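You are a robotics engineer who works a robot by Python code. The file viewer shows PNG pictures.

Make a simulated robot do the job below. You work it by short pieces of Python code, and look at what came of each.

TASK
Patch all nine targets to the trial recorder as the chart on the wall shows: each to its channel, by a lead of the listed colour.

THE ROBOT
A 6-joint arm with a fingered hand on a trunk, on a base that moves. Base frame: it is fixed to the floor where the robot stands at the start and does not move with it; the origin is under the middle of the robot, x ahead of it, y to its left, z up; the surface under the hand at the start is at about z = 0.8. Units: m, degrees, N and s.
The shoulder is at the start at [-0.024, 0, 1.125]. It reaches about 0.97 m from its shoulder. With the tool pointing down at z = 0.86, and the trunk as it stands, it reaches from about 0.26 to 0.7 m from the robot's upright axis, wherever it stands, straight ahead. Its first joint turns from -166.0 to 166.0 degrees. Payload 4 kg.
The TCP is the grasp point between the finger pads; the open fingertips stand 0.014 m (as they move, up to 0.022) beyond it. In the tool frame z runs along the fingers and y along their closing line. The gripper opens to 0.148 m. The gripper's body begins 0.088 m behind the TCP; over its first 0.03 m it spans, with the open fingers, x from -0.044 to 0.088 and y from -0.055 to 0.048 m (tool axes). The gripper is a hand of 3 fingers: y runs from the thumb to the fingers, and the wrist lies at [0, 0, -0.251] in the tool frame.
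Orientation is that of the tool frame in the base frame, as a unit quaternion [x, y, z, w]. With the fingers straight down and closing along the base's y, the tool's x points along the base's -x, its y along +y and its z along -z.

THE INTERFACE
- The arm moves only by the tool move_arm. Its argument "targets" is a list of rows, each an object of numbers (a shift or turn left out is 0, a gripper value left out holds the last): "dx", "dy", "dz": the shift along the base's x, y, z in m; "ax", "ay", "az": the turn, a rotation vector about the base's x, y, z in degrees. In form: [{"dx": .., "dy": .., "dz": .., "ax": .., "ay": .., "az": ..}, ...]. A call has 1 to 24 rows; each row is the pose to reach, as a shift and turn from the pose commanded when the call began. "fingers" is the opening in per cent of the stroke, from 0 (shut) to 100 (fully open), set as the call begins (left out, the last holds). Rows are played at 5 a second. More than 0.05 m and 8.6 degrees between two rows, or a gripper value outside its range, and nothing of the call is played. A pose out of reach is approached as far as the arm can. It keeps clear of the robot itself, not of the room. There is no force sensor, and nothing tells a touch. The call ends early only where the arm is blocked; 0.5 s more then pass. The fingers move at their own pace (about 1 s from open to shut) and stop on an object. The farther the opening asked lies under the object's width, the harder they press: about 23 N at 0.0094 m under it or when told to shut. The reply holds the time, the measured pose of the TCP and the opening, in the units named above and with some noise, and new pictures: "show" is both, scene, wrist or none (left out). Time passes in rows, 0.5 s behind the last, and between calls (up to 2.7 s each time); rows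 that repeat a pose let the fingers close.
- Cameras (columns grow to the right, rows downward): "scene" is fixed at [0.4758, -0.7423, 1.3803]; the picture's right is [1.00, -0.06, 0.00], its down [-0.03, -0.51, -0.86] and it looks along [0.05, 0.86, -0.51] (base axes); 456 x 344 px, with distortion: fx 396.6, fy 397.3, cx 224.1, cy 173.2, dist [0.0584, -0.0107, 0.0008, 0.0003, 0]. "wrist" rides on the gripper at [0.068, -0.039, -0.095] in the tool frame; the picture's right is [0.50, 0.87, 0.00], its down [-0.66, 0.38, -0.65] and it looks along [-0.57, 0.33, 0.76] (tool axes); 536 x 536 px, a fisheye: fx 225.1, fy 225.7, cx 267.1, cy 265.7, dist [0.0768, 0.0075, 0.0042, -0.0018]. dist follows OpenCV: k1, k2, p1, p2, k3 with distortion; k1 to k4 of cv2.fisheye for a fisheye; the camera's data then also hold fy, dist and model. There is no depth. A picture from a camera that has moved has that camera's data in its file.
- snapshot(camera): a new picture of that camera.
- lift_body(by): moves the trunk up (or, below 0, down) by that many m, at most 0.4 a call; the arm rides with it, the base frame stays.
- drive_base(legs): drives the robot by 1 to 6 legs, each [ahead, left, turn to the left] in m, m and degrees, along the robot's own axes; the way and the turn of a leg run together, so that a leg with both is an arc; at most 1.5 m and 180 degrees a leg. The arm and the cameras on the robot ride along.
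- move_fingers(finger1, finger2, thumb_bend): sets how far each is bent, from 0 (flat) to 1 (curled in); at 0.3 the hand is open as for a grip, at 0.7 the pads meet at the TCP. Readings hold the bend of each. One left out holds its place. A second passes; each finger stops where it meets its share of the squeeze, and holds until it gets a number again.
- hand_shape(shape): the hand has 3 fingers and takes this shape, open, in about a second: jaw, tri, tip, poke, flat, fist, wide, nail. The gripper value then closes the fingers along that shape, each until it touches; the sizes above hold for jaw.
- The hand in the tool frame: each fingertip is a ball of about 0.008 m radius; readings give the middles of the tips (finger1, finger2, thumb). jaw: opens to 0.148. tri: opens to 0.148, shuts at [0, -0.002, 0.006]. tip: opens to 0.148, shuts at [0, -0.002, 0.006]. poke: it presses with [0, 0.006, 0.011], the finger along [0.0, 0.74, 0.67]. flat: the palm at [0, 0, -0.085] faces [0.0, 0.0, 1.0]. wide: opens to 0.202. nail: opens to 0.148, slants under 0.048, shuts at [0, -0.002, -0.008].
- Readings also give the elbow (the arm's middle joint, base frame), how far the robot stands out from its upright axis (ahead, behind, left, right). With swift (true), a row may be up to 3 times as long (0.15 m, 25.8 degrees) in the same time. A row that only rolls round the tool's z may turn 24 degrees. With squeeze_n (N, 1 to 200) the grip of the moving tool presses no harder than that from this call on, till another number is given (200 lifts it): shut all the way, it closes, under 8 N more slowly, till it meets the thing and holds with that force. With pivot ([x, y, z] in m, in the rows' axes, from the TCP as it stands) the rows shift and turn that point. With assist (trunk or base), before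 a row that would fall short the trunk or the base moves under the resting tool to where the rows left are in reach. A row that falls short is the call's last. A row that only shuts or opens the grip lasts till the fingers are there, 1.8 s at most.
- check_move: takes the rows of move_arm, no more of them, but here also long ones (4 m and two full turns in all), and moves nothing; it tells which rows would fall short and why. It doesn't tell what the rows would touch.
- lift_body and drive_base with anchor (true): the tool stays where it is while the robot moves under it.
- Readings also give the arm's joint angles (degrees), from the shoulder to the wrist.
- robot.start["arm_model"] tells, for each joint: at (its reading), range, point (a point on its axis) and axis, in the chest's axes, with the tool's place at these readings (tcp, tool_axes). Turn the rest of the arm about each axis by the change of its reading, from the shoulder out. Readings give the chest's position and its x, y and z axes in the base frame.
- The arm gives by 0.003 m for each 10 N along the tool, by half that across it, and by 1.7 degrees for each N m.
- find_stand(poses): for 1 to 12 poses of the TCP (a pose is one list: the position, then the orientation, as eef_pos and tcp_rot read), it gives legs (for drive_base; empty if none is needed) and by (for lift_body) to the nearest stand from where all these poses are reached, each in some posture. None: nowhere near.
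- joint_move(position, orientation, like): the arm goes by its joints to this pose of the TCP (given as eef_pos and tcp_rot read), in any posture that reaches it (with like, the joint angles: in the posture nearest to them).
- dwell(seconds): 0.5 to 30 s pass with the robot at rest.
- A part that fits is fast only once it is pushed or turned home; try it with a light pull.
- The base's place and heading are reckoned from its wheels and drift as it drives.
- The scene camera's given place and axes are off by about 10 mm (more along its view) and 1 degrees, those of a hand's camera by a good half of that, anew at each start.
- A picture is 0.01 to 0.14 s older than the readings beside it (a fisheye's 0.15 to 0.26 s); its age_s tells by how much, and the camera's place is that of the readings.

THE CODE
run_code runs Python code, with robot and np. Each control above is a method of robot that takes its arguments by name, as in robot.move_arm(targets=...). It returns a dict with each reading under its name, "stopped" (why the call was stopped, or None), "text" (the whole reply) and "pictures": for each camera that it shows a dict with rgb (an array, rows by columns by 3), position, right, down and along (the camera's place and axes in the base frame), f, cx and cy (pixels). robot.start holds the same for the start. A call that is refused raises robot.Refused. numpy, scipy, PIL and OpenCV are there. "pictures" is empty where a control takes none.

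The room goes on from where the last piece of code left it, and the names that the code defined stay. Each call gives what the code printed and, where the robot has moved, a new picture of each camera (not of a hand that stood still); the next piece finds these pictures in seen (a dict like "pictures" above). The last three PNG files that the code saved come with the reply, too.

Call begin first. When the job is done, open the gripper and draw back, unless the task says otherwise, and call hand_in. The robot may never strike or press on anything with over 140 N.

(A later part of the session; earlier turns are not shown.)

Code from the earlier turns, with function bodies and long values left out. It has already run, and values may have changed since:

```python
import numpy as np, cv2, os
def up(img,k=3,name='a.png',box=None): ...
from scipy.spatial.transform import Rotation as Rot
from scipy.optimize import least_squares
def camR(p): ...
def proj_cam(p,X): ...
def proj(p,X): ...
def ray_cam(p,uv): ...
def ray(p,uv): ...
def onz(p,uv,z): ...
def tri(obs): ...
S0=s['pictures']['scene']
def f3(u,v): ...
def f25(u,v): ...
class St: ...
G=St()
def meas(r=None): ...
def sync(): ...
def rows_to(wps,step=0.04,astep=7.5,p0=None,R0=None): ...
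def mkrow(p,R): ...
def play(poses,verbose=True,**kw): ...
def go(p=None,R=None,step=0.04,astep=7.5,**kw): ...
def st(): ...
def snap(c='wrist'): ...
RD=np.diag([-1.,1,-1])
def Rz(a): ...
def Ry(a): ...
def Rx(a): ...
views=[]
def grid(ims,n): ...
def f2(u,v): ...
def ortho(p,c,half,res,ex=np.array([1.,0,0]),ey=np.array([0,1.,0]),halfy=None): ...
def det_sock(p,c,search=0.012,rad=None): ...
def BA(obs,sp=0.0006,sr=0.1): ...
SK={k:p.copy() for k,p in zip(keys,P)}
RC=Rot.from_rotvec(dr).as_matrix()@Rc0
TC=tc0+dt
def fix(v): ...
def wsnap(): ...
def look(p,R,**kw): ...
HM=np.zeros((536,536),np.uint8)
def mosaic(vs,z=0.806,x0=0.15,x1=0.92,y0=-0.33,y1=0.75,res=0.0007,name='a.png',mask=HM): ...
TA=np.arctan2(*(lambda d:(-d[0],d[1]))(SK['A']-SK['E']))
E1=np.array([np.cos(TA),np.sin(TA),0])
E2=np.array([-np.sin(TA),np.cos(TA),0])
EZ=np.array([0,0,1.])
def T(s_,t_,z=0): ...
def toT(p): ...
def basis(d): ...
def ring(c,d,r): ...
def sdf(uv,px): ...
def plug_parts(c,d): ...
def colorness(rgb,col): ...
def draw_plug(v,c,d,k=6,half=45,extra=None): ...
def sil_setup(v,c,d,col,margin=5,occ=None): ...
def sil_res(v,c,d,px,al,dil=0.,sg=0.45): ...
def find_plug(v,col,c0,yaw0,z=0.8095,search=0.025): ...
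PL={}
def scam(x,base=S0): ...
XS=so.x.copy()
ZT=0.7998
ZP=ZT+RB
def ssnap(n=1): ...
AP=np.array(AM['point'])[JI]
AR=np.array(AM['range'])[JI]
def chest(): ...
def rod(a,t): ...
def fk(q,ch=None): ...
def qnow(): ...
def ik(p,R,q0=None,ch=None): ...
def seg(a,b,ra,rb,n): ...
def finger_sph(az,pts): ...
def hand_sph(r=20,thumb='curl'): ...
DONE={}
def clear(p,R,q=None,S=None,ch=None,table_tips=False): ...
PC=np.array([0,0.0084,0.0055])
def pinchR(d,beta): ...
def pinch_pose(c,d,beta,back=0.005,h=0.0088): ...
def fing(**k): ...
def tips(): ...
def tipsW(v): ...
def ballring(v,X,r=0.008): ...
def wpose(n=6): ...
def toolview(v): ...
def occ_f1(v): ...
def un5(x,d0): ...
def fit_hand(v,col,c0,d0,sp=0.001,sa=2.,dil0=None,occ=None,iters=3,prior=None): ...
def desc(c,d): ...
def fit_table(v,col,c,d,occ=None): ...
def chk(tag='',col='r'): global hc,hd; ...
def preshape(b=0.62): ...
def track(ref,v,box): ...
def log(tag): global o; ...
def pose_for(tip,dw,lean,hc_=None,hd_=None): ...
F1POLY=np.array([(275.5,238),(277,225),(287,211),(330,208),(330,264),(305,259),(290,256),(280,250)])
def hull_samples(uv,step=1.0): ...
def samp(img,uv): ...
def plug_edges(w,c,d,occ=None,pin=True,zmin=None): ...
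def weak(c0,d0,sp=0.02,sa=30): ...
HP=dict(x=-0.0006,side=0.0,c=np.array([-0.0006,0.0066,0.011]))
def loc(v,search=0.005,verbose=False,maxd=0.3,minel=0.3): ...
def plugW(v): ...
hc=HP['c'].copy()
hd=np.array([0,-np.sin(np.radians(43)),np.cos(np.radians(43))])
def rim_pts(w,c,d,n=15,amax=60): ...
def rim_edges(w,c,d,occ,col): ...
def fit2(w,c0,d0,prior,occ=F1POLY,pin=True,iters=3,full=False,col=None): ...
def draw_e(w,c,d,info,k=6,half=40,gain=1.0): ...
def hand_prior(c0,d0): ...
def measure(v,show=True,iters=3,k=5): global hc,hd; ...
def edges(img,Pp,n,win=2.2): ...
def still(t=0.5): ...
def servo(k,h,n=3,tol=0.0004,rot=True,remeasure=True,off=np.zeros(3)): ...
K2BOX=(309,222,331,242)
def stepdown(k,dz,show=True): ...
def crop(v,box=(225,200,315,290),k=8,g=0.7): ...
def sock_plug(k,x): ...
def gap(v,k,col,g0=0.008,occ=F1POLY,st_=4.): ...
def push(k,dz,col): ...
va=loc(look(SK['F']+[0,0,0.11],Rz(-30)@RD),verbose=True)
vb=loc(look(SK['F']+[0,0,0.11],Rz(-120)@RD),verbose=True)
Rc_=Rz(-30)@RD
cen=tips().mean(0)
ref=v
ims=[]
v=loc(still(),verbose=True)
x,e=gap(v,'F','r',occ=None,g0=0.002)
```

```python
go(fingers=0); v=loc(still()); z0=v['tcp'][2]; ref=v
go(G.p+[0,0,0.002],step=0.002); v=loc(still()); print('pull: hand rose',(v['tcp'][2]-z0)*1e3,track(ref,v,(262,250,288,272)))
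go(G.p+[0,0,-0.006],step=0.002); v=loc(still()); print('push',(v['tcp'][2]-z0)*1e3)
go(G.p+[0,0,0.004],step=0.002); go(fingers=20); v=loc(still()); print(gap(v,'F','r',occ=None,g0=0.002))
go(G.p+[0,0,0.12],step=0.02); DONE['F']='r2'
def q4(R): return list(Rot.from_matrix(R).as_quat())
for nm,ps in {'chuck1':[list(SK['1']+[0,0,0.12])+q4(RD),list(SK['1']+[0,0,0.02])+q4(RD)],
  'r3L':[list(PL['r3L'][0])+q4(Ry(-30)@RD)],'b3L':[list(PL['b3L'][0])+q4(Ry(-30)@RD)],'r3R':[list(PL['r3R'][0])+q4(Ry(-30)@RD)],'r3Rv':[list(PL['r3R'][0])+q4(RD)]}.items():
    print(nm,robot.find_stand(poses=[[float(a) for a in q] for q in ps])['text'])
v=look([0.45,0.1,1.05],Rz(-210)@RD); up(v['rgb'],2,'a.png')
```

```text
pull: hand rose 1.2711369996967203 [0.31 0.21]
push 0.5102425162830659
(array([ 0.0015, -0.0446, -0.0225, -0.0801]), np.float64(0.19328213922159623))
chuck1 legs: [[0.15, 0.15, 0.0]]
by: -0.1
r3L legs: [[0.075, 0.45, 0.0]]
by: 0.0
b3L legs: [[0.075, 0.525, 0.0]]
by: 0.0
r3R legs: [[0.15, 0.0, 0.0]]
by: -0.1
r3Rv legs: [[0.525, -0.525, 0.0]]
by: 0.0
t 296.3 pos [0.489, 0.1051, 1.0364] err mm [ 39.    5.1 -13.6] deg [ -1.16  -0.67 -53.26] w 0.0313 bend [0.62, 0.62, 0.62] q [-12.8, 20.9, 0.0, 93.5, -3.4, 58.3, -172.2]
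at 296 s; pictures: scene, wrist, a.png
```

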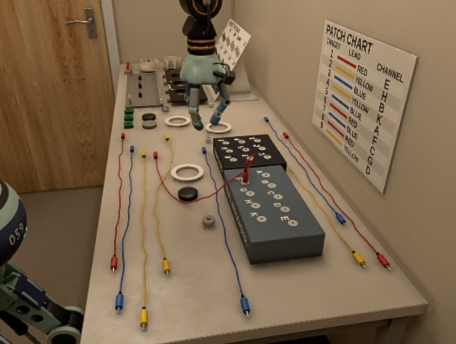

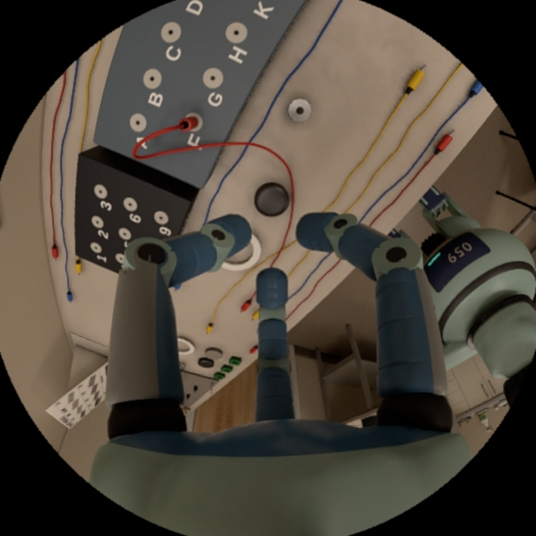

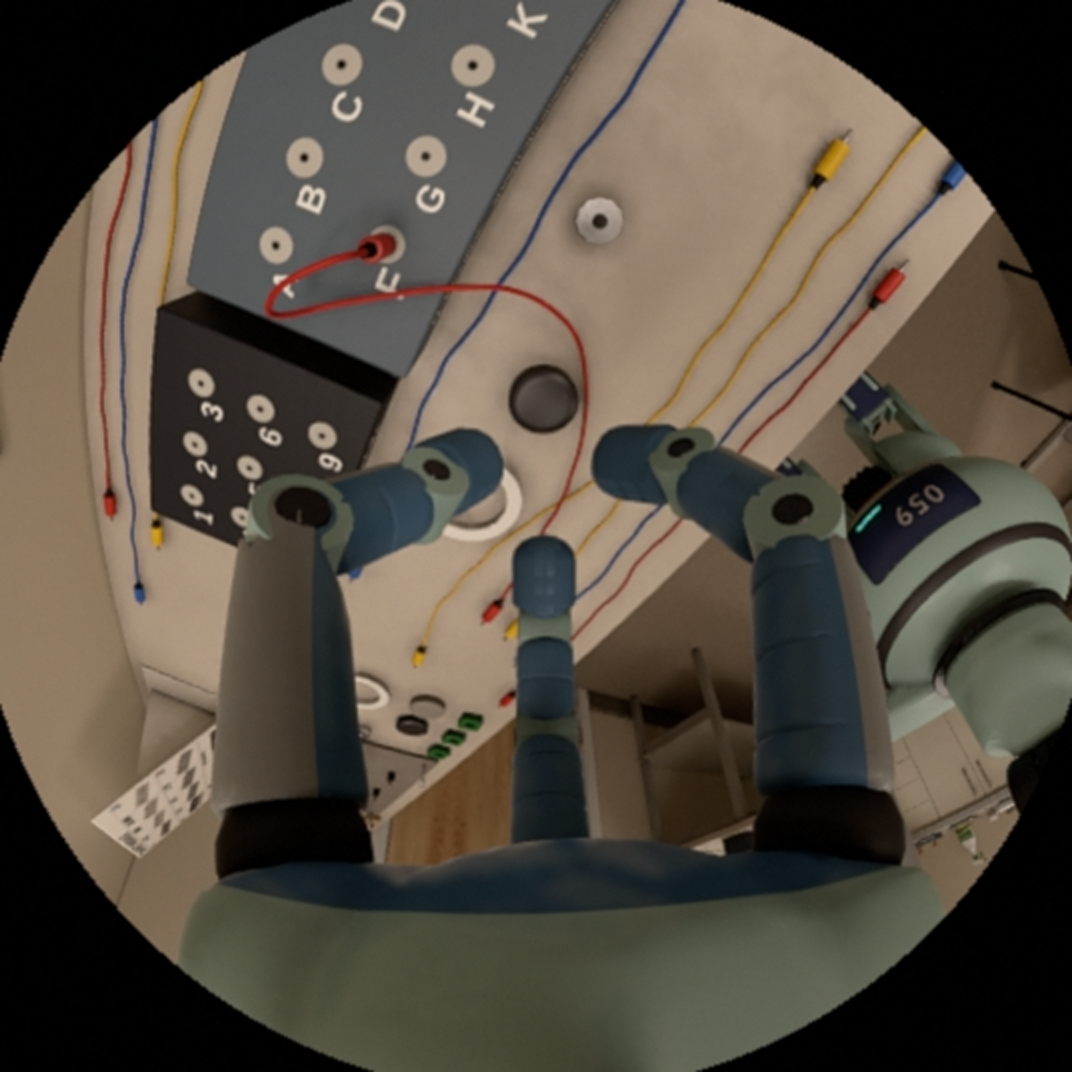

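```python
r=robot.move_arm(targets=[dict(dx=0.0)]); G.last=r; print(r['text'][:300], r['stopped'])
r=robot.move_arm(targets=[dict(az=-8.0),dict(az=-16.0),dict(az=-24.0),dict(az=-32.0),dict(az=-40.0)]); G.last=r; print(r['text'][:300], r['stopped'])
```

```text
clock: 296.6
eef_pos: [0.489, 0.1051, 1.0363]
tcp_rot: [0.747, -0.664, 0.008, 0.008]
width: 0.0313
shape: tip
bend: [0.62, 0.62, 0.62]
fingertips: [[0.0199, 0.0118, 0.0061], [-0.0202, 0.0109, 0.0057], [0.0005, -0.0219, 0.0057]]
joint angles: [-12.8, 20.9, 0.0, 93.5, -3.4, 58.3, -172.2]
elbow: [0.184 None
clock: 298.0
eef_pos: [0.49, 0.1054, 1.036]
tcp_rot: [-0.476, 0.879, -0.005, -0.009]
width: 0.0313
shape: tip
bend: [0.62, 0.62, 0.62]
fingertips: [[0.0199, 0.0118, 0.0061], [-0.0202, 0.0109, 0.0057], [0.0005, -0.0219, 0.0057]]
joint angles: [-12.6, 21.4, 0.0, 92.7, -3.0, 59.3, -132.9]
elbow: [0.188 None
at 298 s; pictures: scene, wrist
```

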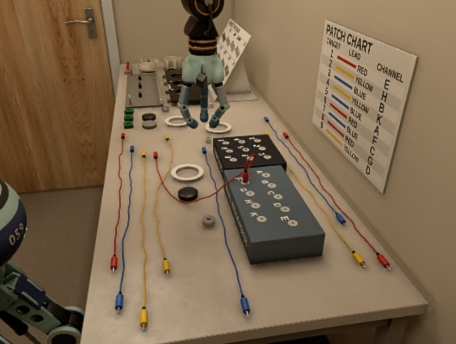

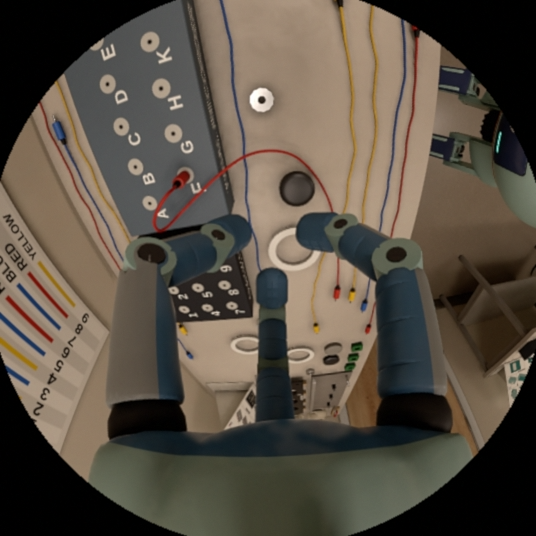

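```python
G.WR=np.eye(3); G.Wt=np.zeros(3); G.S=None; G.ign=()
def meas(r=None):
    r=r or G.last
    return G.WR@np.array(r['eef_pos'])+G.Wt,G.WR@Rot.from_quat(r['tcp_rot']).as_matrix()
def chest(): return G.WR@np.array(G.last['chest position'])+G.Wt,G.WR@np.array(G.last['chest axes']).T
def mkrow(p,R):
    d=G.WR.T@(p-G.p); a=G.WR.T@np.degrees(Rot.from_matrix(R@G.R.T).as_rotvec())
    return dict(dx=float(d[0]),dy=float(d[1]),dz=float(d[2]),ax=float(a[0]),ay=float(a[1]),az=float(a[2]))
def wsnap():
    v=robot.snapshot(camera='wrist')['pictures']['wrist']
    v['position']=G.WR@v['position']+G.Wt
    for k in ('right','down','along'): v[k]=G.WR@v[k]
    fix(v); v['cp']=G.p.copy(); v['cR']=G.R.copy(); v['tips']=np.array(G.last['fingertips']); return v
def cur_sph():
    t=tips(); r=np.hypot(t[:2,0],t[:2,1]).max()*1e3
    if r>45:
        k=(r-45)/37; f=[(38,-92),(66-2*k,-40),(49+26*k,-14),(r,6)]
        S=hand_sph(20,'same'); S[:30]=np.array(finger_sph(30,f)+finger_sph(150,f)+finger_sph(270,f)); return S
    return hand_sph(r,'curl' if G.last['bend'][2]>0.85 else 'same')
class PlanError(Exception): pass
def check_path(poses,q=None,S=None,minclear=-3,ch=None):
    q=qnow() if q is None else q; S=cur_sph() if S is None else S; worst=(999,)
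    for i,(p,R) in enumerate(poses):
        q1,e=ik(p,R,q,ch)
        if e>0.0015: raise PlanError('unreachable row %d/%d q=%s e=%.3f'%(i,len(poses),np.round(q1),e))
        if np.abs(q1-q).max()>35: raise PlanError('joint jump row %d %s -> %s'%(i,np.round(q),np.round(q1)))
        if (np.minimum(q1-AR[:,0],AR[:,1]-q1)<1.5).any(): raise PlanError('joint limit row %d %s'%(i,np.round(q1)))
        q=q1
        for k,(dd,j) in clear(p,R,q,S,ch).items():
            if k not in G.ign and dd<worst[0]: worst=(dd,k,j,i)
    if worst[0]<minclear: raise PlanError('clearance %s'%(worst,))
    return q,worst
def play(poses,minclear=-3,check=True,**kw):
    if check: check_path(poses,minclear=minclear)
    r=None
    while poses:
        ch=poses[:24]; poses=poses[24:]
        r=robot.move_arm(targets=[mkrow(*q) for q in ch],**kw); G.last=r
        kw.pop('fingers',None)
        G.p,G.R=ch[-1]; pm,Rm=meas(r)
        if r['stopped'] or np.linalg.norm(pm-G.p)>0.016 or Rot.from_matrix(Rm@G.R.T).magnitude()>0.06:
            print(r['text']); sync(); raise PlanError('stopped or short: %s'%r['stopped'])
    return r
def grip(f,**kw): return go(fingers=f,check=False,**kw)
sync()
go([0.53,0.05,1.0],RD)
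v=loc(look(SK['F']+[0.0,-0.035,0.075],Rx(50)@RD),verbose=True)
x,e=gap(v,'F','r',occ=None,g0=0.002); print(x,e); up(draw_plug(v,*sock_plug('F',x),k=8,half=50),1,'b.png')
```

```text
t 302.2 pos [0.59, 0.0708, 0.9393] err mm [ 0.4 -1.3 -0. ] deg [-0.05 -0.2   0.16] w 0.0313 bend [0.62, 0.62, 0.62] q [11.2, 50.1, 0.0, 72.4, 53.3, 73.2, -128.8]
loc HGD [-2.   0.7 -0.2] [-0.02 -0.19 -0.06] 0.14
[ 0.0012 -0.0528 -0.096  -0.1625] 0.14456359283958325
at 302 s; pictures: scene, wrist, b.png
```

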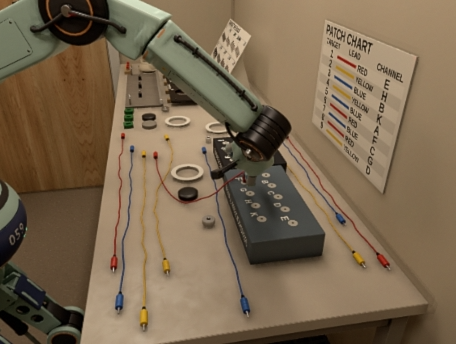

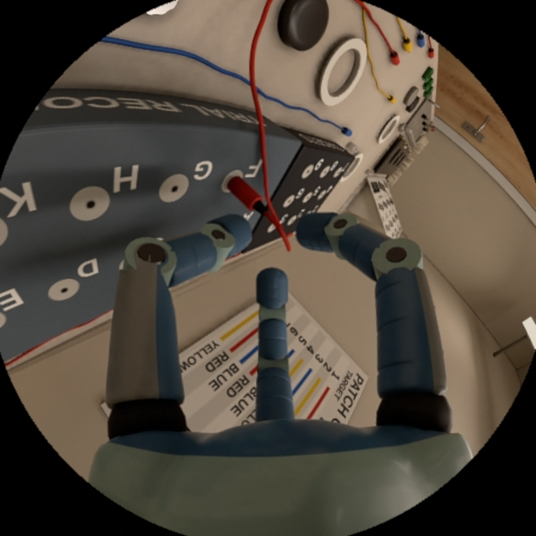

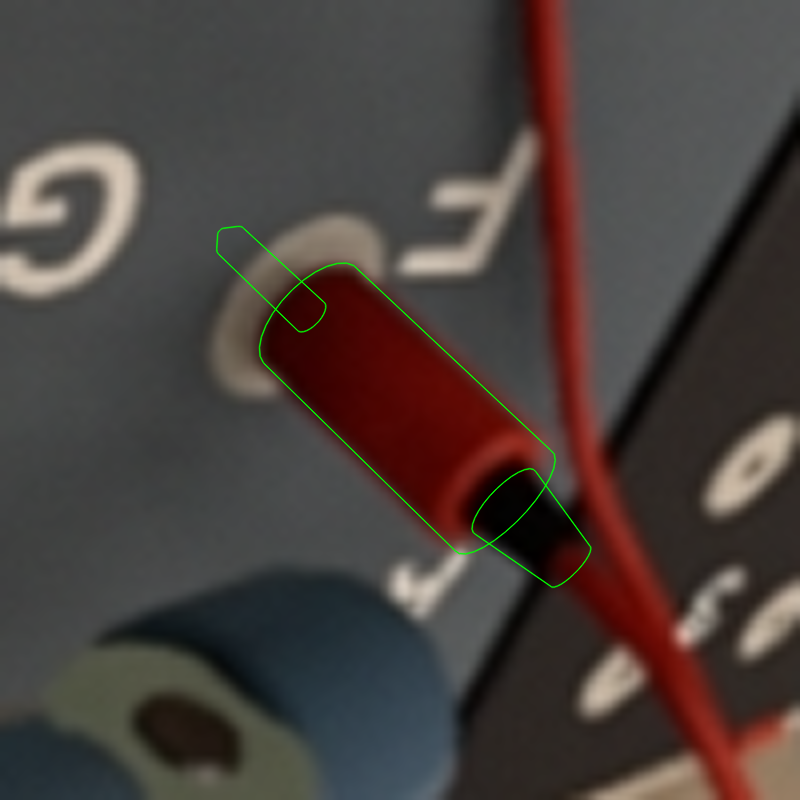

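```python
Rs=G.R.copy(); ps=G.p.copy()
go(SK['F']+[0,-0.035,0.13],Rc_); go(SK['F']+[0,0,0.12],Rc_)
G.ign=('PF',)
go(SK['F']+[0,0,0.028],Rc_,step=0.015); v=loc(still()); e=SK['F']-(v['tcp']+v['Rt']@tips().mean(0)); print(e)
go(G.p+[e[0],e[1],0]); v=loc(still()); z0=v['tcp'][2]; c0=G.p[2]; print(gap(v,'F','r',occ=None,g0=0.002))
grip(0); v=loc(still()); ref=v; print('closed',(v['tcp'][2]-z0)*1e3)
for i in range(6):
    go(G.p+[0,0,-0.002],step=0.002); v=loc(still())
    print('cmd',round((G.p[2]-c0)*1e3,1),'hand',round((v['tcp'][2]-z0)*1e3,1),'boot',track(ref,v,(262,250,288,272)),G.last['width'])
    if (v['tcp'][2]-z0)-(G.p[2]-c0)>0.008: break
go(G.p+[0,0,0.004],step=0.002); grip(20); v=loc(still()); print(gap(v,'F','r',occ=None,g0=0.002))
go(SK['F']+[0,0,0.12],step=0.02); G.ign=(); go(SK['F']+[0,-0.035,0.13],Rs)
v=loc(look(ps,Rs),verbose=True)
x,e=gap(v,'F','r',occ=None,g0=0.002); print(x,e); up(draw_plug(v,*sock_plug('F',[0,0,0]),k=8,half=50),1,'b.png')
```

```text
[-0.0003  0.0002 -0.0218]
(array([ 0.0014, -0.0486, -0.0256, -0.1577]), np.float64(0.21879413014673904))
closed -0.7705267319103593
cmd -2.0 hand -1.0 boot [-0.05  0.22] 0.0107
cmd -4.0 hand -1.5 boot [0.39 1.37] 0.0111
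cmd -6.0 hand -2.1 boot [0.46 1.74] 0.0112
cmd -8.0 hand -3.1 boot [0.44 1.99] 0.0112
cmd -10.0 hand -3.3 boot [0.21 2.17] 0.0113
cmd -12.0 hand -3.6 boot [0.14 2.5 ] 0.0114
(array([ 0.0003, -0.0335, -0.0132, -0.1063]), np.float64(0.20730988727920413))
t 322.8 pos [0.59, 0.072, 0.9403] err mm [ 0.4 -0.1  1. ] deg [-0.2  -0.26  0.01] w 0.0294 bend [0.62, 0.62, 0.62] q [11.0, 49.9, 0.0, 72.8, 53.4, 72.9, -128.8]
loc HGD [-1.3  1.  -0.7] [-0.01 -0.15 -0.09] 0.14
[ 0.0001 -0.0256 -0.0604 -0.1905] 0.13664935721918348
at 323 s; pictures: scene, wrist, b.png
```

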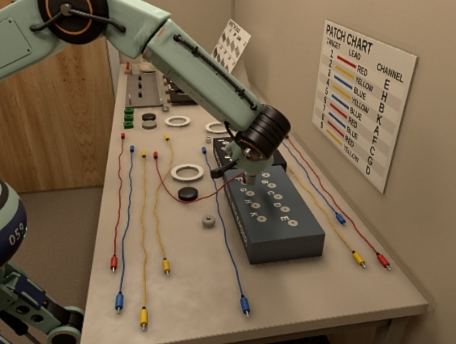

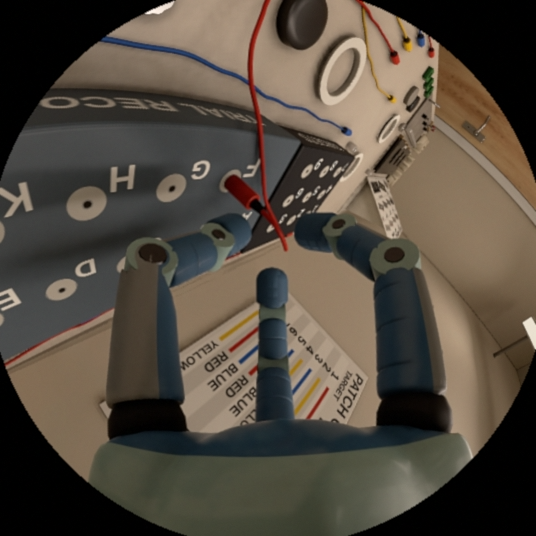

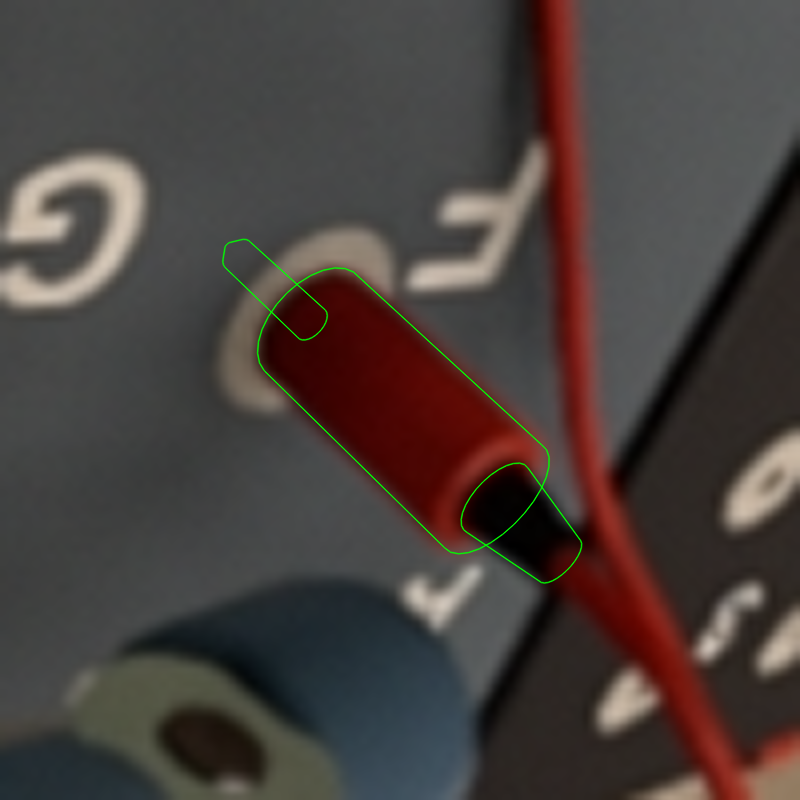

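```python
go(G.p+[0,-0.02,0.08]); go([0.42,-0.05,1.08],Rz(-100)@RD); grip(100)
v1=look([0.33,-0.12,1.05],Rz(-210)@RD); print(G.last['stands out'])
v2=look([0.30,-0.28,1.0],Rz(-250+20)@RD)
up(np.hstack([v1['rgb'],v2['rgb']]),1.5,'a.png')
go([0.42,-0.05,1.15],Rz(-100)@RD)
for by in (-0.05,-0.05,0.14,-0.04):
    G.last=r=robot.lift_body(by=by); sync(); print(by,r['chest position'],r['chest axes'][0],r['stands out'],r['eef_pos'],r['trunk travel left (down, up)'],r['stopped'])
    if by==-0.05: sc=ssnap()
up(sc['rgb'],2,'b.png')
```

```text
t 332.7 pos [0.3295, -0.1201, 1.0509] err mm [-0.5 -0.1  0.9] deg [ 0.24 -0.42  0.34] w 0.147 bend [0.3, 0.3, 0.3] q [20.4, -0.3, 0.0, 122.7, 3.9, 50.4, 97.0]
[0.438, 0.278, 0.338, 0.26]
t 334.8 pos [0.299, -0.2792, 0.9993] err mm [-1.   0.8 -0.7] deg [ 0.36 -0.04 -0.05] w 0.147 bend [0.3, 0.3, 0.3] q [42.8, 13.1, 0.0, 116.1, 7.5, 45.5, 92.1]
-0.05 [-0.0637, -0.0003, 1.0791] [0.9857, 0.0, -0.1683] [0.484, 0.302, 0.338, 0.26] [0.4192, -0.0496, 1.1005] [-0.225, 0.092] None
-0.05 [-0.0662, 0.0006, 1.0304] [0.9822, 0.0, -0.1878] [0.484, 0.313, 0.338, 0.26] [0.4209, -0.05, 1.0506] [-0.175, 0.142] None
0.14 [-0.0403, -0.001, 1.1684] [0.9975, 0.0, -0.0709] [0.482, 0.26, 0.338, 0.26] [0.4182, -0.0504, 1.1895] [-0.315, 0.002] None
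-0.04 [-0.0522, 0.0007, 1.1317] [0.9914, 0.0, -0.1309] [0.485, 0.276, 0.338, 0.26] [0.4208, -0.0503, 1.152] [-0.275, 0.042] None
at 345 s; pictures: scene, wrist, a.png, b.png
```

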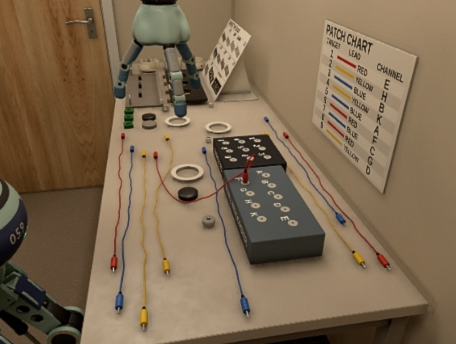

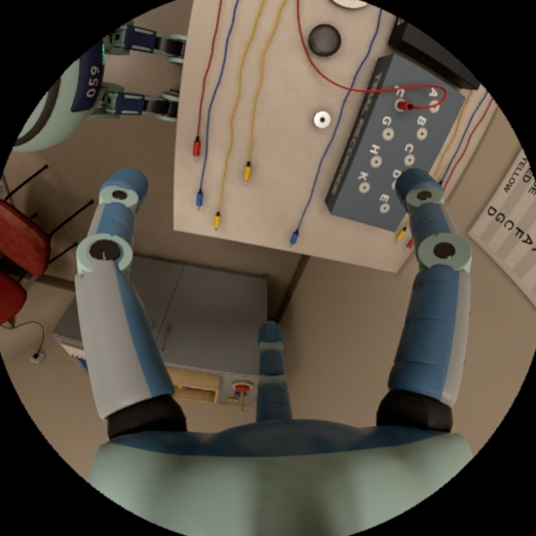

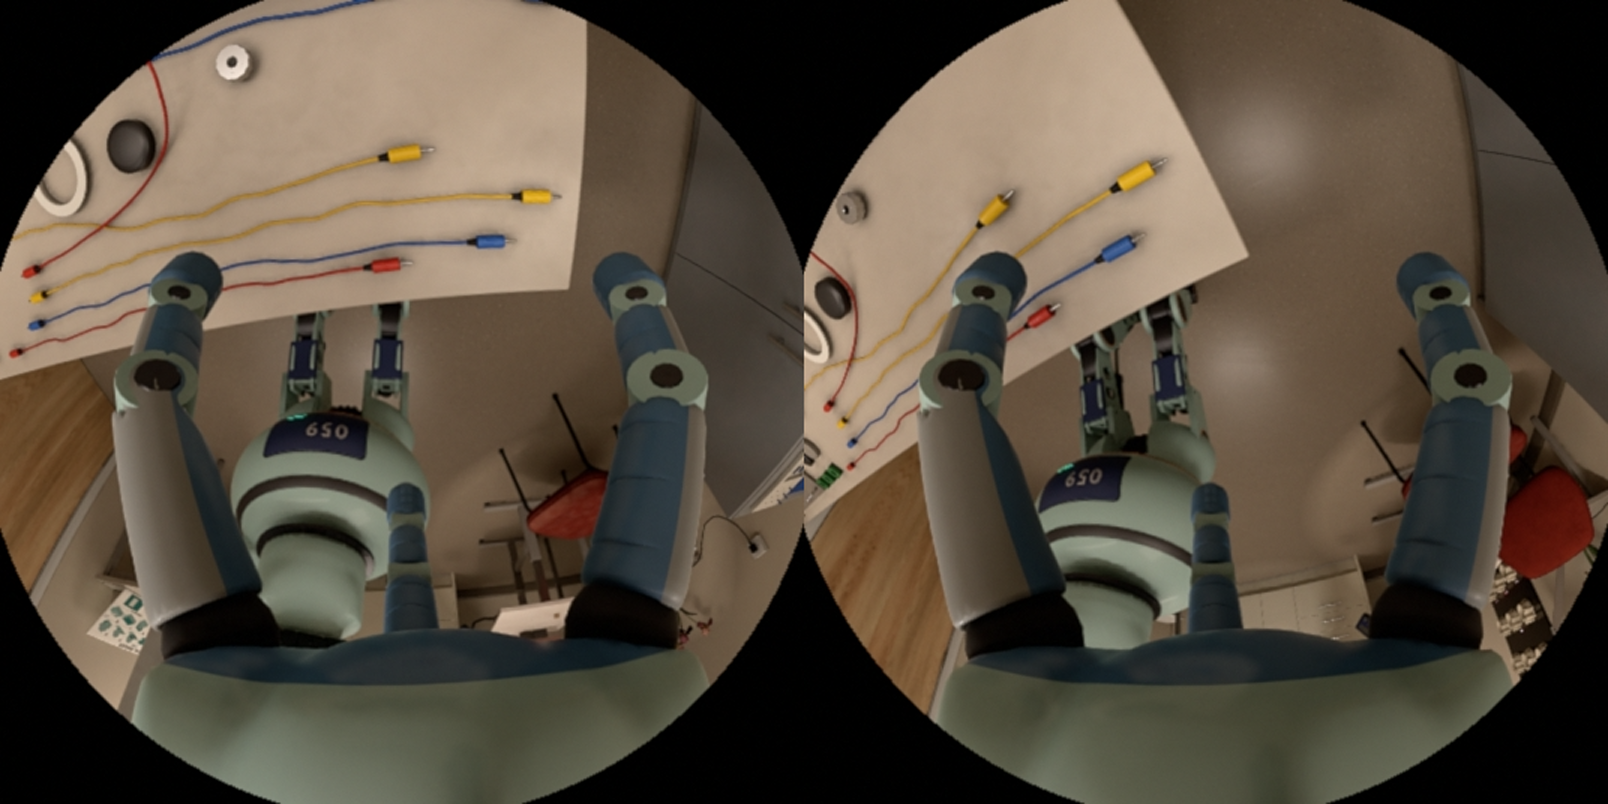

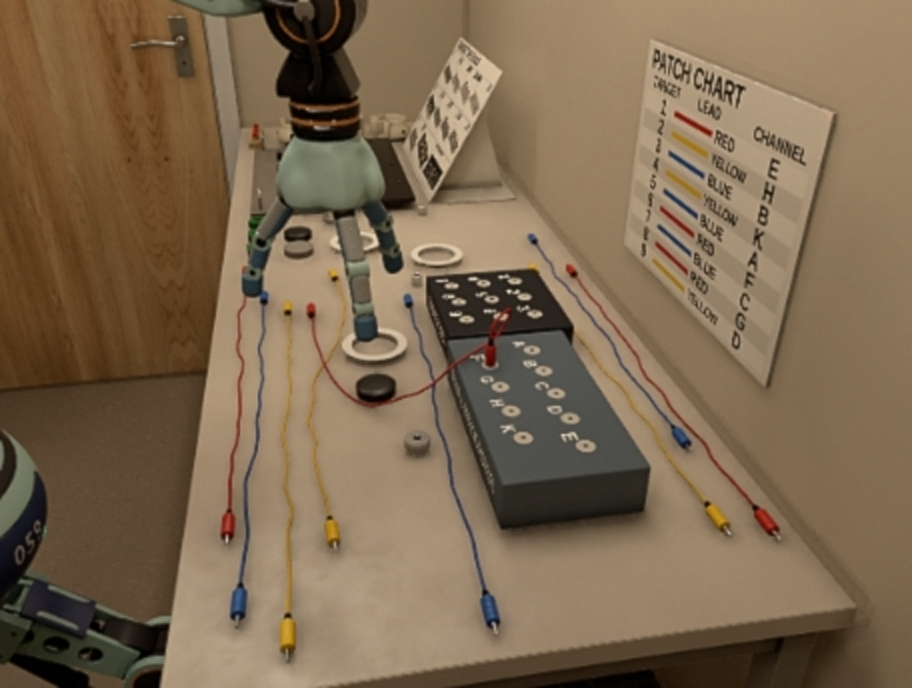

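```python
go([0.30,-0.42,1.0],Rz(-200)@RD); go([0.27,-0.47,0.95],Rz(-290)@RD)
_clear=clear
pp=np.array([0.27,-0.47,0.62])
print(check_path(rows_to([(pp,G.R)]),minclear=-999))
v=look(pp,G.R,check=False); up(np.rot90(v['rgb'],2),2,'a.png')
go([0.27,-0.47,0.98],check=False); go([0.35,-0.3,1.05],Rz(-180)@RD); go([0.42,-0.1,1.1],Rz(-60)@RD)
```

```text
(array([ 55.3508,  73.8386,  77.3104,  14.5122,  25.2886, 131.7003]), (-194, 'table', 29, 8))
t 353.4 pos [0.2691, -0.4708, 0.6177] err mm [-0.9 -0.8 -2.3] deg [ 0.03  0.16 -0.2 ] w 0.147 bend [0.3, 0.3, 0.3] q [55.4, 74.2, 0.0, 76.7, 14.0, 25.6, 132.3]
at 363 s; pictures: scene, wrist, a.png
```

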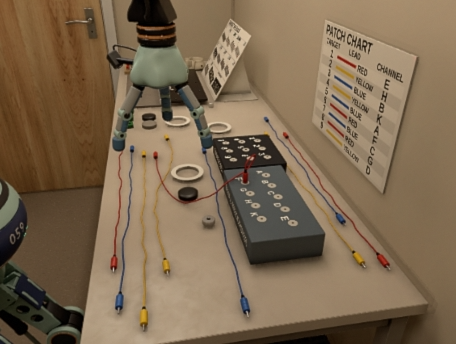

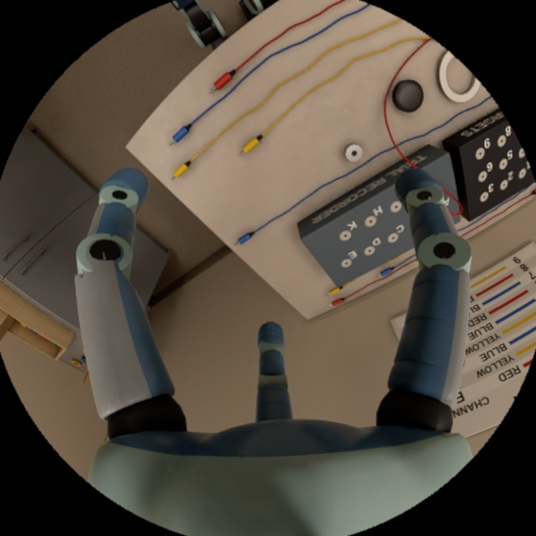

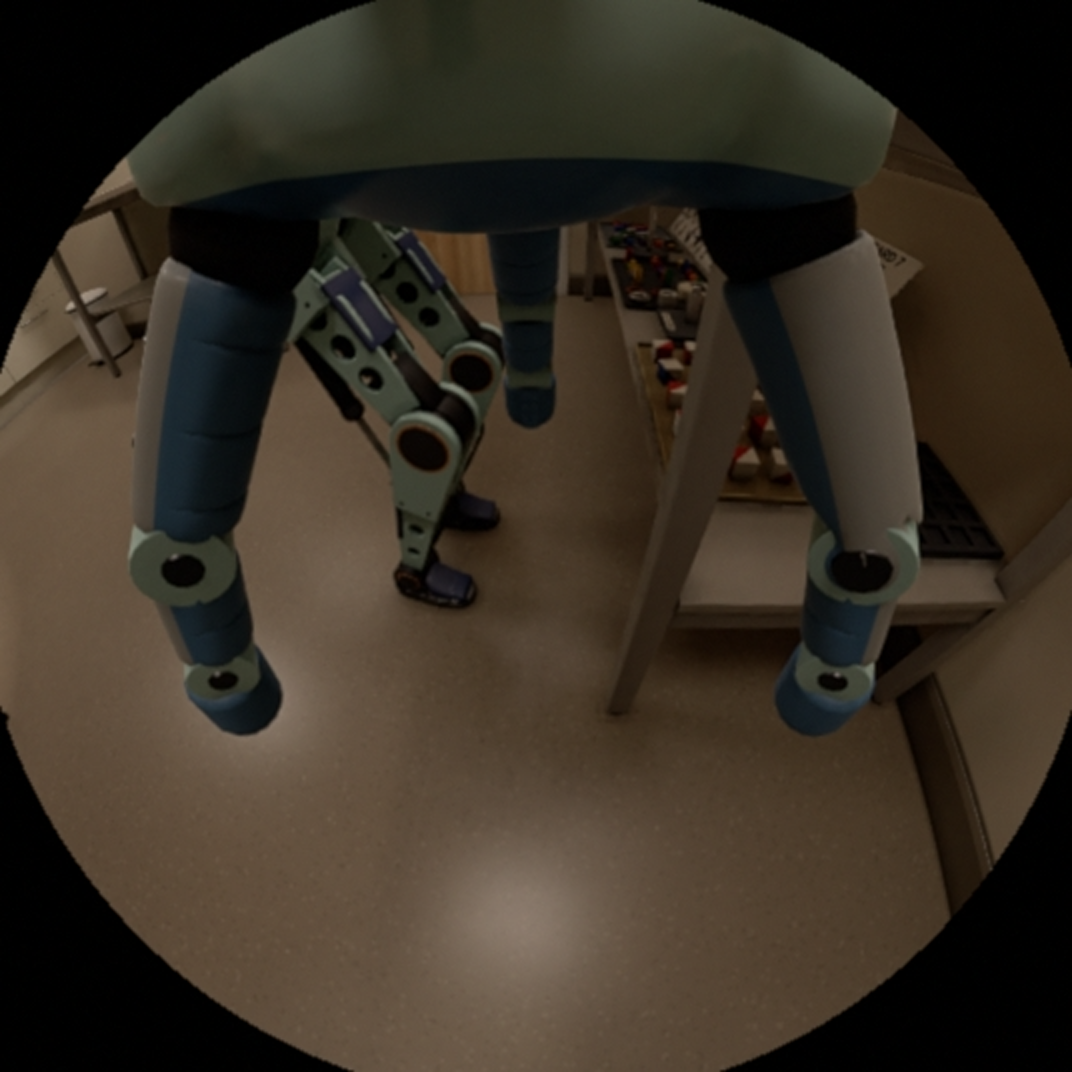

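```python
def fr(u,w): return (535-f2(u,w)[0],535-f2(u,w)[1])
print('leg foot',toT(onz(v,[fr(617,714),fr(882,703),fr(590,302)],0)),'toe',toT(onz(v,[fr(476,600),fr(499,520)],0.02)))
def ony(p,uv,y):
    d=ray(p,uv); return p['position']+d*((y-p['position'][1])/d[:,1])[:,None]
print('knee',ony(v,[fr(476,415)],-0.1),ony(v,[fr(503,350)],0.1))
sc=ssnap()
print('body',ony(sc,[(27,215),(26,225),(22,240),(15,255),(8,262),(20,200)],0.0))
print('table edge',toT(onz(sc,[(82,333),(115,107),(426,304)],ZT)))
print(tri([(v1,((335+.5)/1.5-.5,(409+.5)/1.5-.5)),(v2,((1130-804+.5)/1.5-.5,(440+.5)/1.5-.5))]))
# wall: corners of the chart from two views
print([toT(tri([(S0,a),(views[3],(535-f2(*b)[0],535-f2(*b)[1]))])[0]) for a,b in []])
S0c=scam(XS)
for a,b in [(f3(1253,168),(700,415)),(f3(1150,580),(692,710)),(f3(936,362),(281,724))]:
    X,e=tri([(S0c,a),(views[3],(535-f2(*b)[0],535-f2(*b)[1]))]); print('chart',toT(X),e)
```

```text
leg foot [[ 0.3283 -0.3294  0.    ]
 [ 0.8327 -0.3311  0.    ]
 [ 0.3439  1.4266  0.    ]] toe [[ 0.0758 -0.1308  0.02  ]
 [ 0.0974  0.0714  0.02  ]]
knee [[ 0.1301 -0.1     0.4066]] [[0.1169 0.1    0.3973]]
body [[0.0994 0.     0.8618]
 [0.0913 0.     0.8351]
 [0.0734 0.     0.7939]
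 [0.0485 0.     0.7514]
 [0.0284 0.     0.7316]
 [0.0943 0.     0.9012]]
table edge [[ 0.2353 -0.2965  0.7998]
 [ 0.2399  0.8053  0.7998]
 [ 0.8548 -0.3447  0.7998]]
(array([-0.0674,  0.0184,  0.6253]), [array([-0.1, -0.4]), array([0.2, 0.3])])
[]
chart [ 0.8728 -0.126   1.2002] [array([-0.1,  0.7]), array([0.2, 0.7])]
chart [ 0.8721 -0.1265  0.9011] [array([-0.5,  0.7]), array([0.3, 0.9])]
chart [0.8719 0.2925 0.903 ] [array([-0.3,  0.9]), array([0.4, 1.4])]
at 363 s; pictures: none, as the robot has not moved
```

```python
WALL=0.872
def base_now():
    x,y,h=G.last['robot x, y, heading']; p=G.WR@np.array([x,y,0])+G.Wt; return p,np.radians(h)+np.arctan2(G.WR[1,0],G.WR[0,0])
def chest_at(s_,t_,hd_=0):
    p,h=base_now(); cp,cR=chest(); R0=Rz(np.degrees(h)); R1=Rz(np.degrees(TA)+hd_)
    return T(s_,t_)+R1@R0.T@(cp-p),R1@R0.T@cR
def ik_any(p,R,ch=None):
    cp,cR=ch or chest(); w=cR.T@(p-R[:,2]*0.251-cp)-AP[1]; q1=-np.degrees(np.arctan2(w[1],w[0])); best=None
    for q4,q6 in ((0,0),(0,-120),(0,120),(-70,0),(70,0),(-70,120),(70,-120)):
        q,e=ik(p,R,[q1,35,90,q4,55,q6],ch)
        if e<1e-3 and q[4]>0: return q,e
        if best is None or e<best[1]: best=(q,e)
    return best
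def insR(lean,beta=44):
    lean=np.array(lean,float); b=np.radians(beta); z=-EZ*np.cos(b)-lean*np.sin(b); y=-(lean*np.cos(b)-EZ*np.sin(b)); return np.array([np.cross(y,z),y,z]).T
def az(a): return T(np.cos(np.radians(a)),np.sin(np.radians(a)))
def ins_pose(k,lean,beta=44,h=0.0):
    R=insR(lean,beta); return SK[k]+[0,0,0.03+h]-R@PC,R
def test_stand(stand,poses):
    ch=chest_at(*stand); out=[]
    for n,(p,R) in poses.items():
        q,e=ik_any(p,R,ch); cl=clear(p,R,q,None,ch); cl.pop('table',None); k=list(cl)[0]
        print('  ',n,np.round(q),'e%.3f'%e if e>1e-3 else '',k,cl[k])
def drive_to(s_,t_,hd_=0):
    p,h=base_now(); d=Rz(np.degrees(h)).T@(T(s_,t_)-p); dh=np.degrees(TA-h)+hd_
    legs=[[float(d[0]),float(d[1]),0.0]]
    if abs(dh)>1.0:
        d2=Rz(-dh)@d; legs=[[0.,0.,float(dh)],[float(d2[0]),float(d2[1]),0.0]]
    r=robot.drive_base(legs=legs); G.last=r; sync(); p,h=base_now(); print('drove',r['stopped'],toT(p),np.degrees(h-TA),r['chest position'])
    return r
for stand in [(0.06,0.2),(0.06,0.3),(0.10,0.25)]:
    print(stand)
    test_stand(stand,{'r2L':pinch_pose(np.array([0.351,0.376,ZP]),E2,35),'y2L':pinch_pose(*PL['y2L'],35),'r1L':pinch_pose(*PL['r1L'],35),'b1L':pinch_pose(*PL['b1L'],35),'y3L':pinch_pose(*PL['y3L'],40),
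      'i6':ins_pose('6',E2),'i3':ins_pose('3',E2),'i1':ins_pose('1',E2),'i7':ins_pose('7',E2,h=0.06),'c1':(SK['1']+[0,0,0.12],RD)})
```

```text
(0.06, 0.2)
   r2L [ 12.  48. 125.  79.  56.  -1.]  c2 (16, 3)
   y2L [ -7.  49. 116.  86.  54.   8.]  c3 (64, 4)
   r1L [-19.  50. 142. 121.  61. -21.]  c8 (70, 9)
   b1L [  3.  49. 141. 100.  57. -20.]  c2 (100, 30)
   y3L [-2. 92.  4. 49. 80. 81.] e0.030 tar (-2, 32)
   i6 [-15.  55.  69. -48.  70. 131.]  tar (23, 9)
   i3 [-14.  64.  51. -46.  77. 122.]  tar (23, 9)
   i1 [-22.  76.  26. -43.  92. 119.]  tar (23, 9)
   i7 [-26.  49.  73. -43.  79. 136.]  tar (83, 9)
   c1 [ -8.  48.  55.  -1.  70. -75.]  tar (106, 9)
(0.06, 0.3)
   r2L [ 26.  50. 119.  63.  60.   3.]  c2 (16, 3)
   y2L [  6.  49. 117.  74.  57.   8.]  c3 (64, 4)
   r1L [  2.  50. 144. 103.  57. -26.]  c8 (70, 9)
   b1L [ 22.  49. 137.  79.  54. -16.]  c2 (100, 30)
   y3L [ 5. 82. 24. 51. 77. 67.] e0.027 tar (-2, 32)
   i6 [ -6.  53.  75. -52.  63. 128.]  tar (23, 9)
   i3 [ -5.  60.  58. -49.  69. 120.]  tar (23, 9)
   i1 [-15.  65.  49. -45.  78. 122.]  tar (23, 9)
   i7 [-17.  43.  84. -47.  70. 134.]  tar (83, 9)
   c1 [  1.  47.  57.   0.  69. -84.]  tar (106, 9)
(0.1, 0.25)
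   r2L [ 21.  48. 129.  72.  56.  -6.]  c2 (16, 3)
   y2L [ -0.  48. 124.  85.  55.   0.]  c3 (64, 4)
   r1L [-10.  52. 147. 118.  64. -33.] e0.023 c8 (70, 9)
   b1L [ 14.  51. 145.  94.  55. -28.]  c2 (100, 30)
   y3L [ 2. 80. 30. 53. 75. 66.]  tar (-2, 32)
   i6 [-11.  49.  84. -52.  63. 136.]  tar (23, 9)
   i3 [-10.  55.  70. -49.  67. 128.]  tar (23, 9)
   i1 [-20.  60.  59. -45.  77. 130.]  tar (23, 9)
   i7 [-23.  41.  89. -45.  72. 140.]  tar (83, 9)
   c1 [ -4.  40.  71.  -1.  62. -79.]  tar (106, 9)
at 363 s; pictures: none, as the robot has not moved
```

```python
RES=0.0004
def patch(v,c,half): 
    im,a,b=ortho(v,c,half,RES,E1,E2); return im
def vis(v,c,half,mask=HM):
    uv=proj(v,np.array([c+E1*i*half+E2*j*half for i in(-1,0,1) for j in(-1,0,1)]))
    if uv.min()<1 or uv.max()>534: return False
    return not mask[uv[:,1].astype(int),uv[:,0].astype(int)].any()
LM={}; tiles=[]
for k,c in SK.items():
    cl=c-E1*0.0155+E2*(0.0205 if k.isalpha() else 0.0235)
    ps=[]
    for w in views[:14]:
        dd=cl-w['position']; L=np.linalg.norm(dd)
        if L<0.30 and -dd[2]/L>0.6 and vis(w,cl,0.013):
            g=patch(w,cl,0.0128)[...,0].astype(np.float32); ps.append((g-g.mean())/g.std())
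    LM[k]=(cl,np.median(ps,0).astype(np.float32)); tiles.append(np.clip(LM[k][1]*60+90,0,255).astype(np.uint8)); print(k,len(ps),end=' ')
up(grid(tiles,9),2,'a.png')
def det_letter(v,k,search=0.005):
    cl,tp=LM[k]; uv=proj(v,cl)[0]
    if uv.min()<8 or uv.max()>np.array(v['rgb'].shape[:2]).max()-8 or (v['model']=='fisheye' and np.hypot(*(uv-267))>268): return None
    n=int(search/RES); g=patch(v,cl,0.0128+n*RES).astype(np.float32); g=g.min(2)*0.5+g[...,2]*0.5
    m=cv2.matchTemplate(g,tp,cv2.TM_CCOEFF_NORMED); j,i=np.unravel_index(m.argmax(),m.shape)
    if m[j,i]<0.86 or min(i,j)==0 or i==m.shape[1]-1 or j==m.shape[0]-1: return None
    di=(m[j,i-1]-m[j,i+1])/(2*(m[j,i-1]-2*m[j,i]+m[j,i+1])); dj=(m[j-1,i]-m[j+1,i])/(2*(m[j-1,i]-2*m[j,i]+m[j+1,i]))
    return proj(v,cl+E1*(i+di-n)*RES+E2*(j+dj-n)*RES)[0]
def loc(v,search=0.005,verbose=False,maxd=0.33,minel=0.25,sp=0.0015,sr=0.2):
    ob=[]
    for k,c in SK.items():
        dd=c-v['position']; L=np.linalg.norm(dd)
        if L>maxd or -dd[2]/L<minel: continue
        if k not in DONE:
            o=det_sock(v,c,search)
            if o is not None and abs(o[1]-0.01086)<0.0006: ob.append((k,o[0],c))
        u=det_letter(v,k,search)
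        if u is not None: ob.append((k.lower() if k.isalpha() else "'"+k,u,LM[k][0]))
    if not ob: v['loc']=[]; v['locres']=9; return v
    R0=camR(v); t0=v['position']; X=np.array([o[2] for o in ob]); U=np.array([o[1] for o in ob])
    def f(x): return np.r_[(proj_cam(v,(X-t0-x[:3])@(Rot.from_rotvec(x[3:]).as_matrix()@R0))-U).ravel()/0.15,x[:3]/sp,x[3:]/np.radians(sr)]
    so=least_squares(f,np.zeros(6),x_scale=1e-3,loss='soft_l1'); x=so.x
    R=Rot.from_rotvec(x[3:]).as_matrix()@R0; v['position']=t0+x[:3]; v['right'],v['down'],v['along']=R.T; v['Rt']=R@RC.T; v['tcp']=v['position']-v['Rt']@TC
    v['loc']=[o[0] for o in ob]; v['locres']=np.abs(so.fun[:-6]).max()*0.15; v['dx']=x; v['t0']=t0
    if verbose: print('loc',''.join(v['loc']),np.round(x[:3]*1e3,1),np.round(np.degrees(x[3:]),2),round(v['locres'],2))
    return v
for w in (va,vb): loc(dict(w),verbose=True)
def reloc(spots,R=None,z=1.05):
    A=[];B=[];Rs=[]
    for i,(s_,t_) in enumerate(spots):
        go(T(s_,t_,z),R); v=loc(still(),search=0.025 if i==0 else 0.008,sp=0.03,sr=2 if i==0 else 0.5,verbose=True)
        if len(v['loc'])<4: print('too few marks'); continue
        x=v['dx']; Rr=Rz(np.degrees(x[5]))
        c=np.mean([SK[k.strip("'").upper()] for k in v['loc']],0)
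        # keep the marks' centre where the picture puts it; correct yaw and shift only
        Rf=Rot.from_rotvec(x[3:]).as_matrix(); c_old=Rf.T@(c-v['position'])+v['t0']; tt=c-Rr@c_old
        if i>0: Rr=Rz(np.degrees(x[5])/2); tt=(c+c_old)/2-Rr@c_old
        G.WR=Rr@G.WR; G.Wt=Rr@G.Wt+tt; G.p=Rr@G.p+tt; G.R=Rr@G.R
    print('W',np.round(G.Wt*1e3,1),round(np.degrees(np.arctan2(G.WR[1,0],G.WR[0,0])),2))
    return v
go([0.42,-0.02,1.12],Rz(-30)@RD)
drive_to(0.08,0.25)
v=reloc([(0.60,0.22),(0.60,0.10)],Rz(-23)@RD)
```

```text
K 4 H 8 G 11 F 13 E 5 D 5 C 9 B 12 A 11 9 6 8 4 7 3 6 7 5 4 4 3 3 5 2 4 1 3 loc HhGgeDdCcBba'98'86'53'3 [0.1 0.3 0.2] [-0.06  0.04 -0.03] 0.18
loc KkHhGgDdCcBbA96 [ 0.   0.1 -0. ] [-0.02  0.01  0.02] 0.12
drove None [0.0821 0.2507 0.    ] -0.011480025039671195 [-0.0038, 0.2534, 1.1303]
loc 9'98'87'76'65'54'4 [-2.2  3.9 -0.5] [-0.03 -0.02  0.17] 0.07
loc GgB9'98'86'6 [-1.  -0.5  0.1] [ 0.03 -0.04 -0.07] 0.04
W [-1.8  2.4 -0.4] 0.14
at 371 s; pictures: scene, wrist, a.png
```

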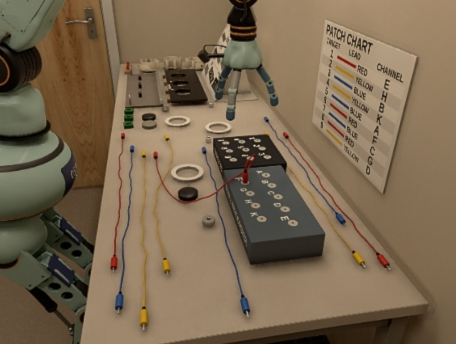

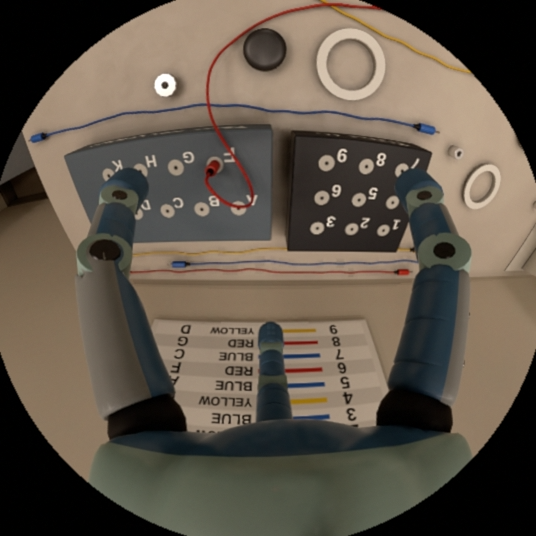

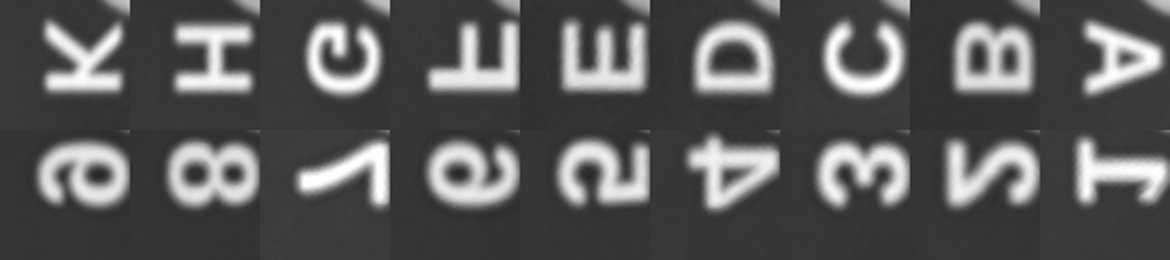

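```python
F1OPEN=np.array([(290,232),(294,217),(308,207),(340,209),(340,262),(308,255)])
def yaw(d): return np.degrees(np.arctan2(d[1],d[0]))
def survey(name,c=None,yw=None,R=None,z=0.97,search=0.03):
    c=PL[name][0] if c is None else np.array(c); yw=yaw(PL[name][1]) if yw is None else yw
    R=G.R if R is None else R
    off=R@np.array([0.035,-0.02,0]); go(np.r_[(c-off)[:2],z],R); v=still()
    o=find_plug(v,name[0],c,yw,z=ZP,search=search)
    if o is None: print('not found'); return v
    PL[name]=o[:2]; print(name,o[0],toT(o[0]),round(yaw(o[1]),1),np.round(o[2:],2)); return v
def pick(name,beta=35,back=0.004,hov=0.09):
    global hc,hd,ims
    col=name[0]; c,d=PL[name]; ims=[]
    p,R=pinch_pose(c,d,beta,back); go(p+[0,0,hov],R); go(p+[0,0,0.013],R,step=0.02,minclear=-6)
    oc=lambda px:sdf(F1OPEN,px)<1
    for it in range(3):
        v=still(); o=fit_table(v,col,c,d,oc); c,d=o[:2]; ims.append(draw_plug(v,c,d,k=4,half=50))
        p,R=pinch_pose(c,d,beta,back); e=p+[0,0,0.0045]-v['tcp']; Re=Rz(np.degrees(Rot.from_matrix(R@v['Rt'].T).as_rotvec()[2]))
        print(' approach err',np.round(e*1e3,1),'yaw',round(np.degrees(np.arctan2(Re[1,0],Re[0,0])),1),'fit',np.round(o[2:],2))
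        if o[2]>0.22: raise PlanError('poor fit')
        if it==0 and np.linalg.norm(e[:2])>0.0025: e[2]=0
        if it>0 and np.linalg.norm(e[:2])<0.001 and abs(e[2])<0.0015: break
        go(G.p+e,Re@G.R,step=0.005,minclear=-8)
    fing(finger1=0.645,finger2=0.645); ref=still()
    for i in range(8):
        go(G.p+[0,0,-0.001],check=False); v=still(); t1=track(ref,v,(319,216,341,236)); t2=track(ref,v,(255,258,284,276))
        dz=(v['tcp'][2]-p[2])*1e3; print('  down',round(dz,1),t1,t2)
        if (np.linalg.norm(t1)>0.5 and dz<3) or dz<-1.5: break
    fing(finger1=0.72,finger2=0.72); v=still()
    o=fit_table(v,col,c,d,lambda px:sdf(F1POLY,px)<0.5); hc=(o[0]-v['tcp'])@v['Rt']; hd=o[1]@v['Rt']
    HP.update(x=float(np.clip(hc[0],-0.001,0.001)),side=0.,c=hc.copy(),col=col,ss=2.5)
    print(' closed',desc(hc,hd),np.round(tips()[:2].ravel()*1e3,1)); ims.append(draw_plug(v,*o[:2],k=4,half=50))
    go(G.p+[0,0,0.02],step=0.005,check=False); v=still(); print(' lifted',measure(v),desc(hc,hd),np.round(tips()[:2].ravel()*1e3,1))
    ims[-1]=cv2.resize(ims[-1],(400,400)); up(grid(ims,5),1,'a.png'); return v
v=survey('r2L',[0.351,0.376,ZP],97,Rz(-120)@RD)
go(G.p+[0,0,0.02],Rz(-173)@RD); preshape()
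v=pick('r2L')
```

```text
r2L [0.338  0.3797 0.8063] [0.3813 0.3363 0.8063] 95.3 [ 0.1  -0.13]
 approach err [ 3.5 -0.4 -7.7] yaw -0.2 fit [ 0.15 -0.77]
 approach err [-0.   0.6 -8.9] yaw -0.5 fit [ 0.13 -0.32]
 approach err [ 0.3 -1.3  1.4] yaw -0.1 fit [0.14 0.09]
  down 3.7 [0.02 0.  ] [-0.62 -0.06]
  down 2.5 [ 0.04 -0.02] [-1.61 -0.25]
  down 0.8 [ 0.04 -0.02] [-2.79 -0.26]
  down 1.0 [ 0.05 -0.02] [-3.43 -0.2 ]
  down -0.3 [1.22 0.7 ] [-2.79 -0.41]
 closed c [ 1.8  4.6 13.7] tip [  0.5 -11.4  36.6] beta 34.9 side -2.7 [ 13.9   6.1   8.3 -10.    3.3   6.6]
 lifted {'n': (60, 24, 1), 'mad': 0.49, 'dil': array([ 0.41, -0.15]), 'rim': 1.32} c [ 1.   5.6 15.7] tip [ -0.3 -11.2  38. ] beta 36.8 side -2.7 [ 13.9   6.1   8.3 -10.    3.3   6.6]
at 398 s; pictures: scene, wrist, a.png
```

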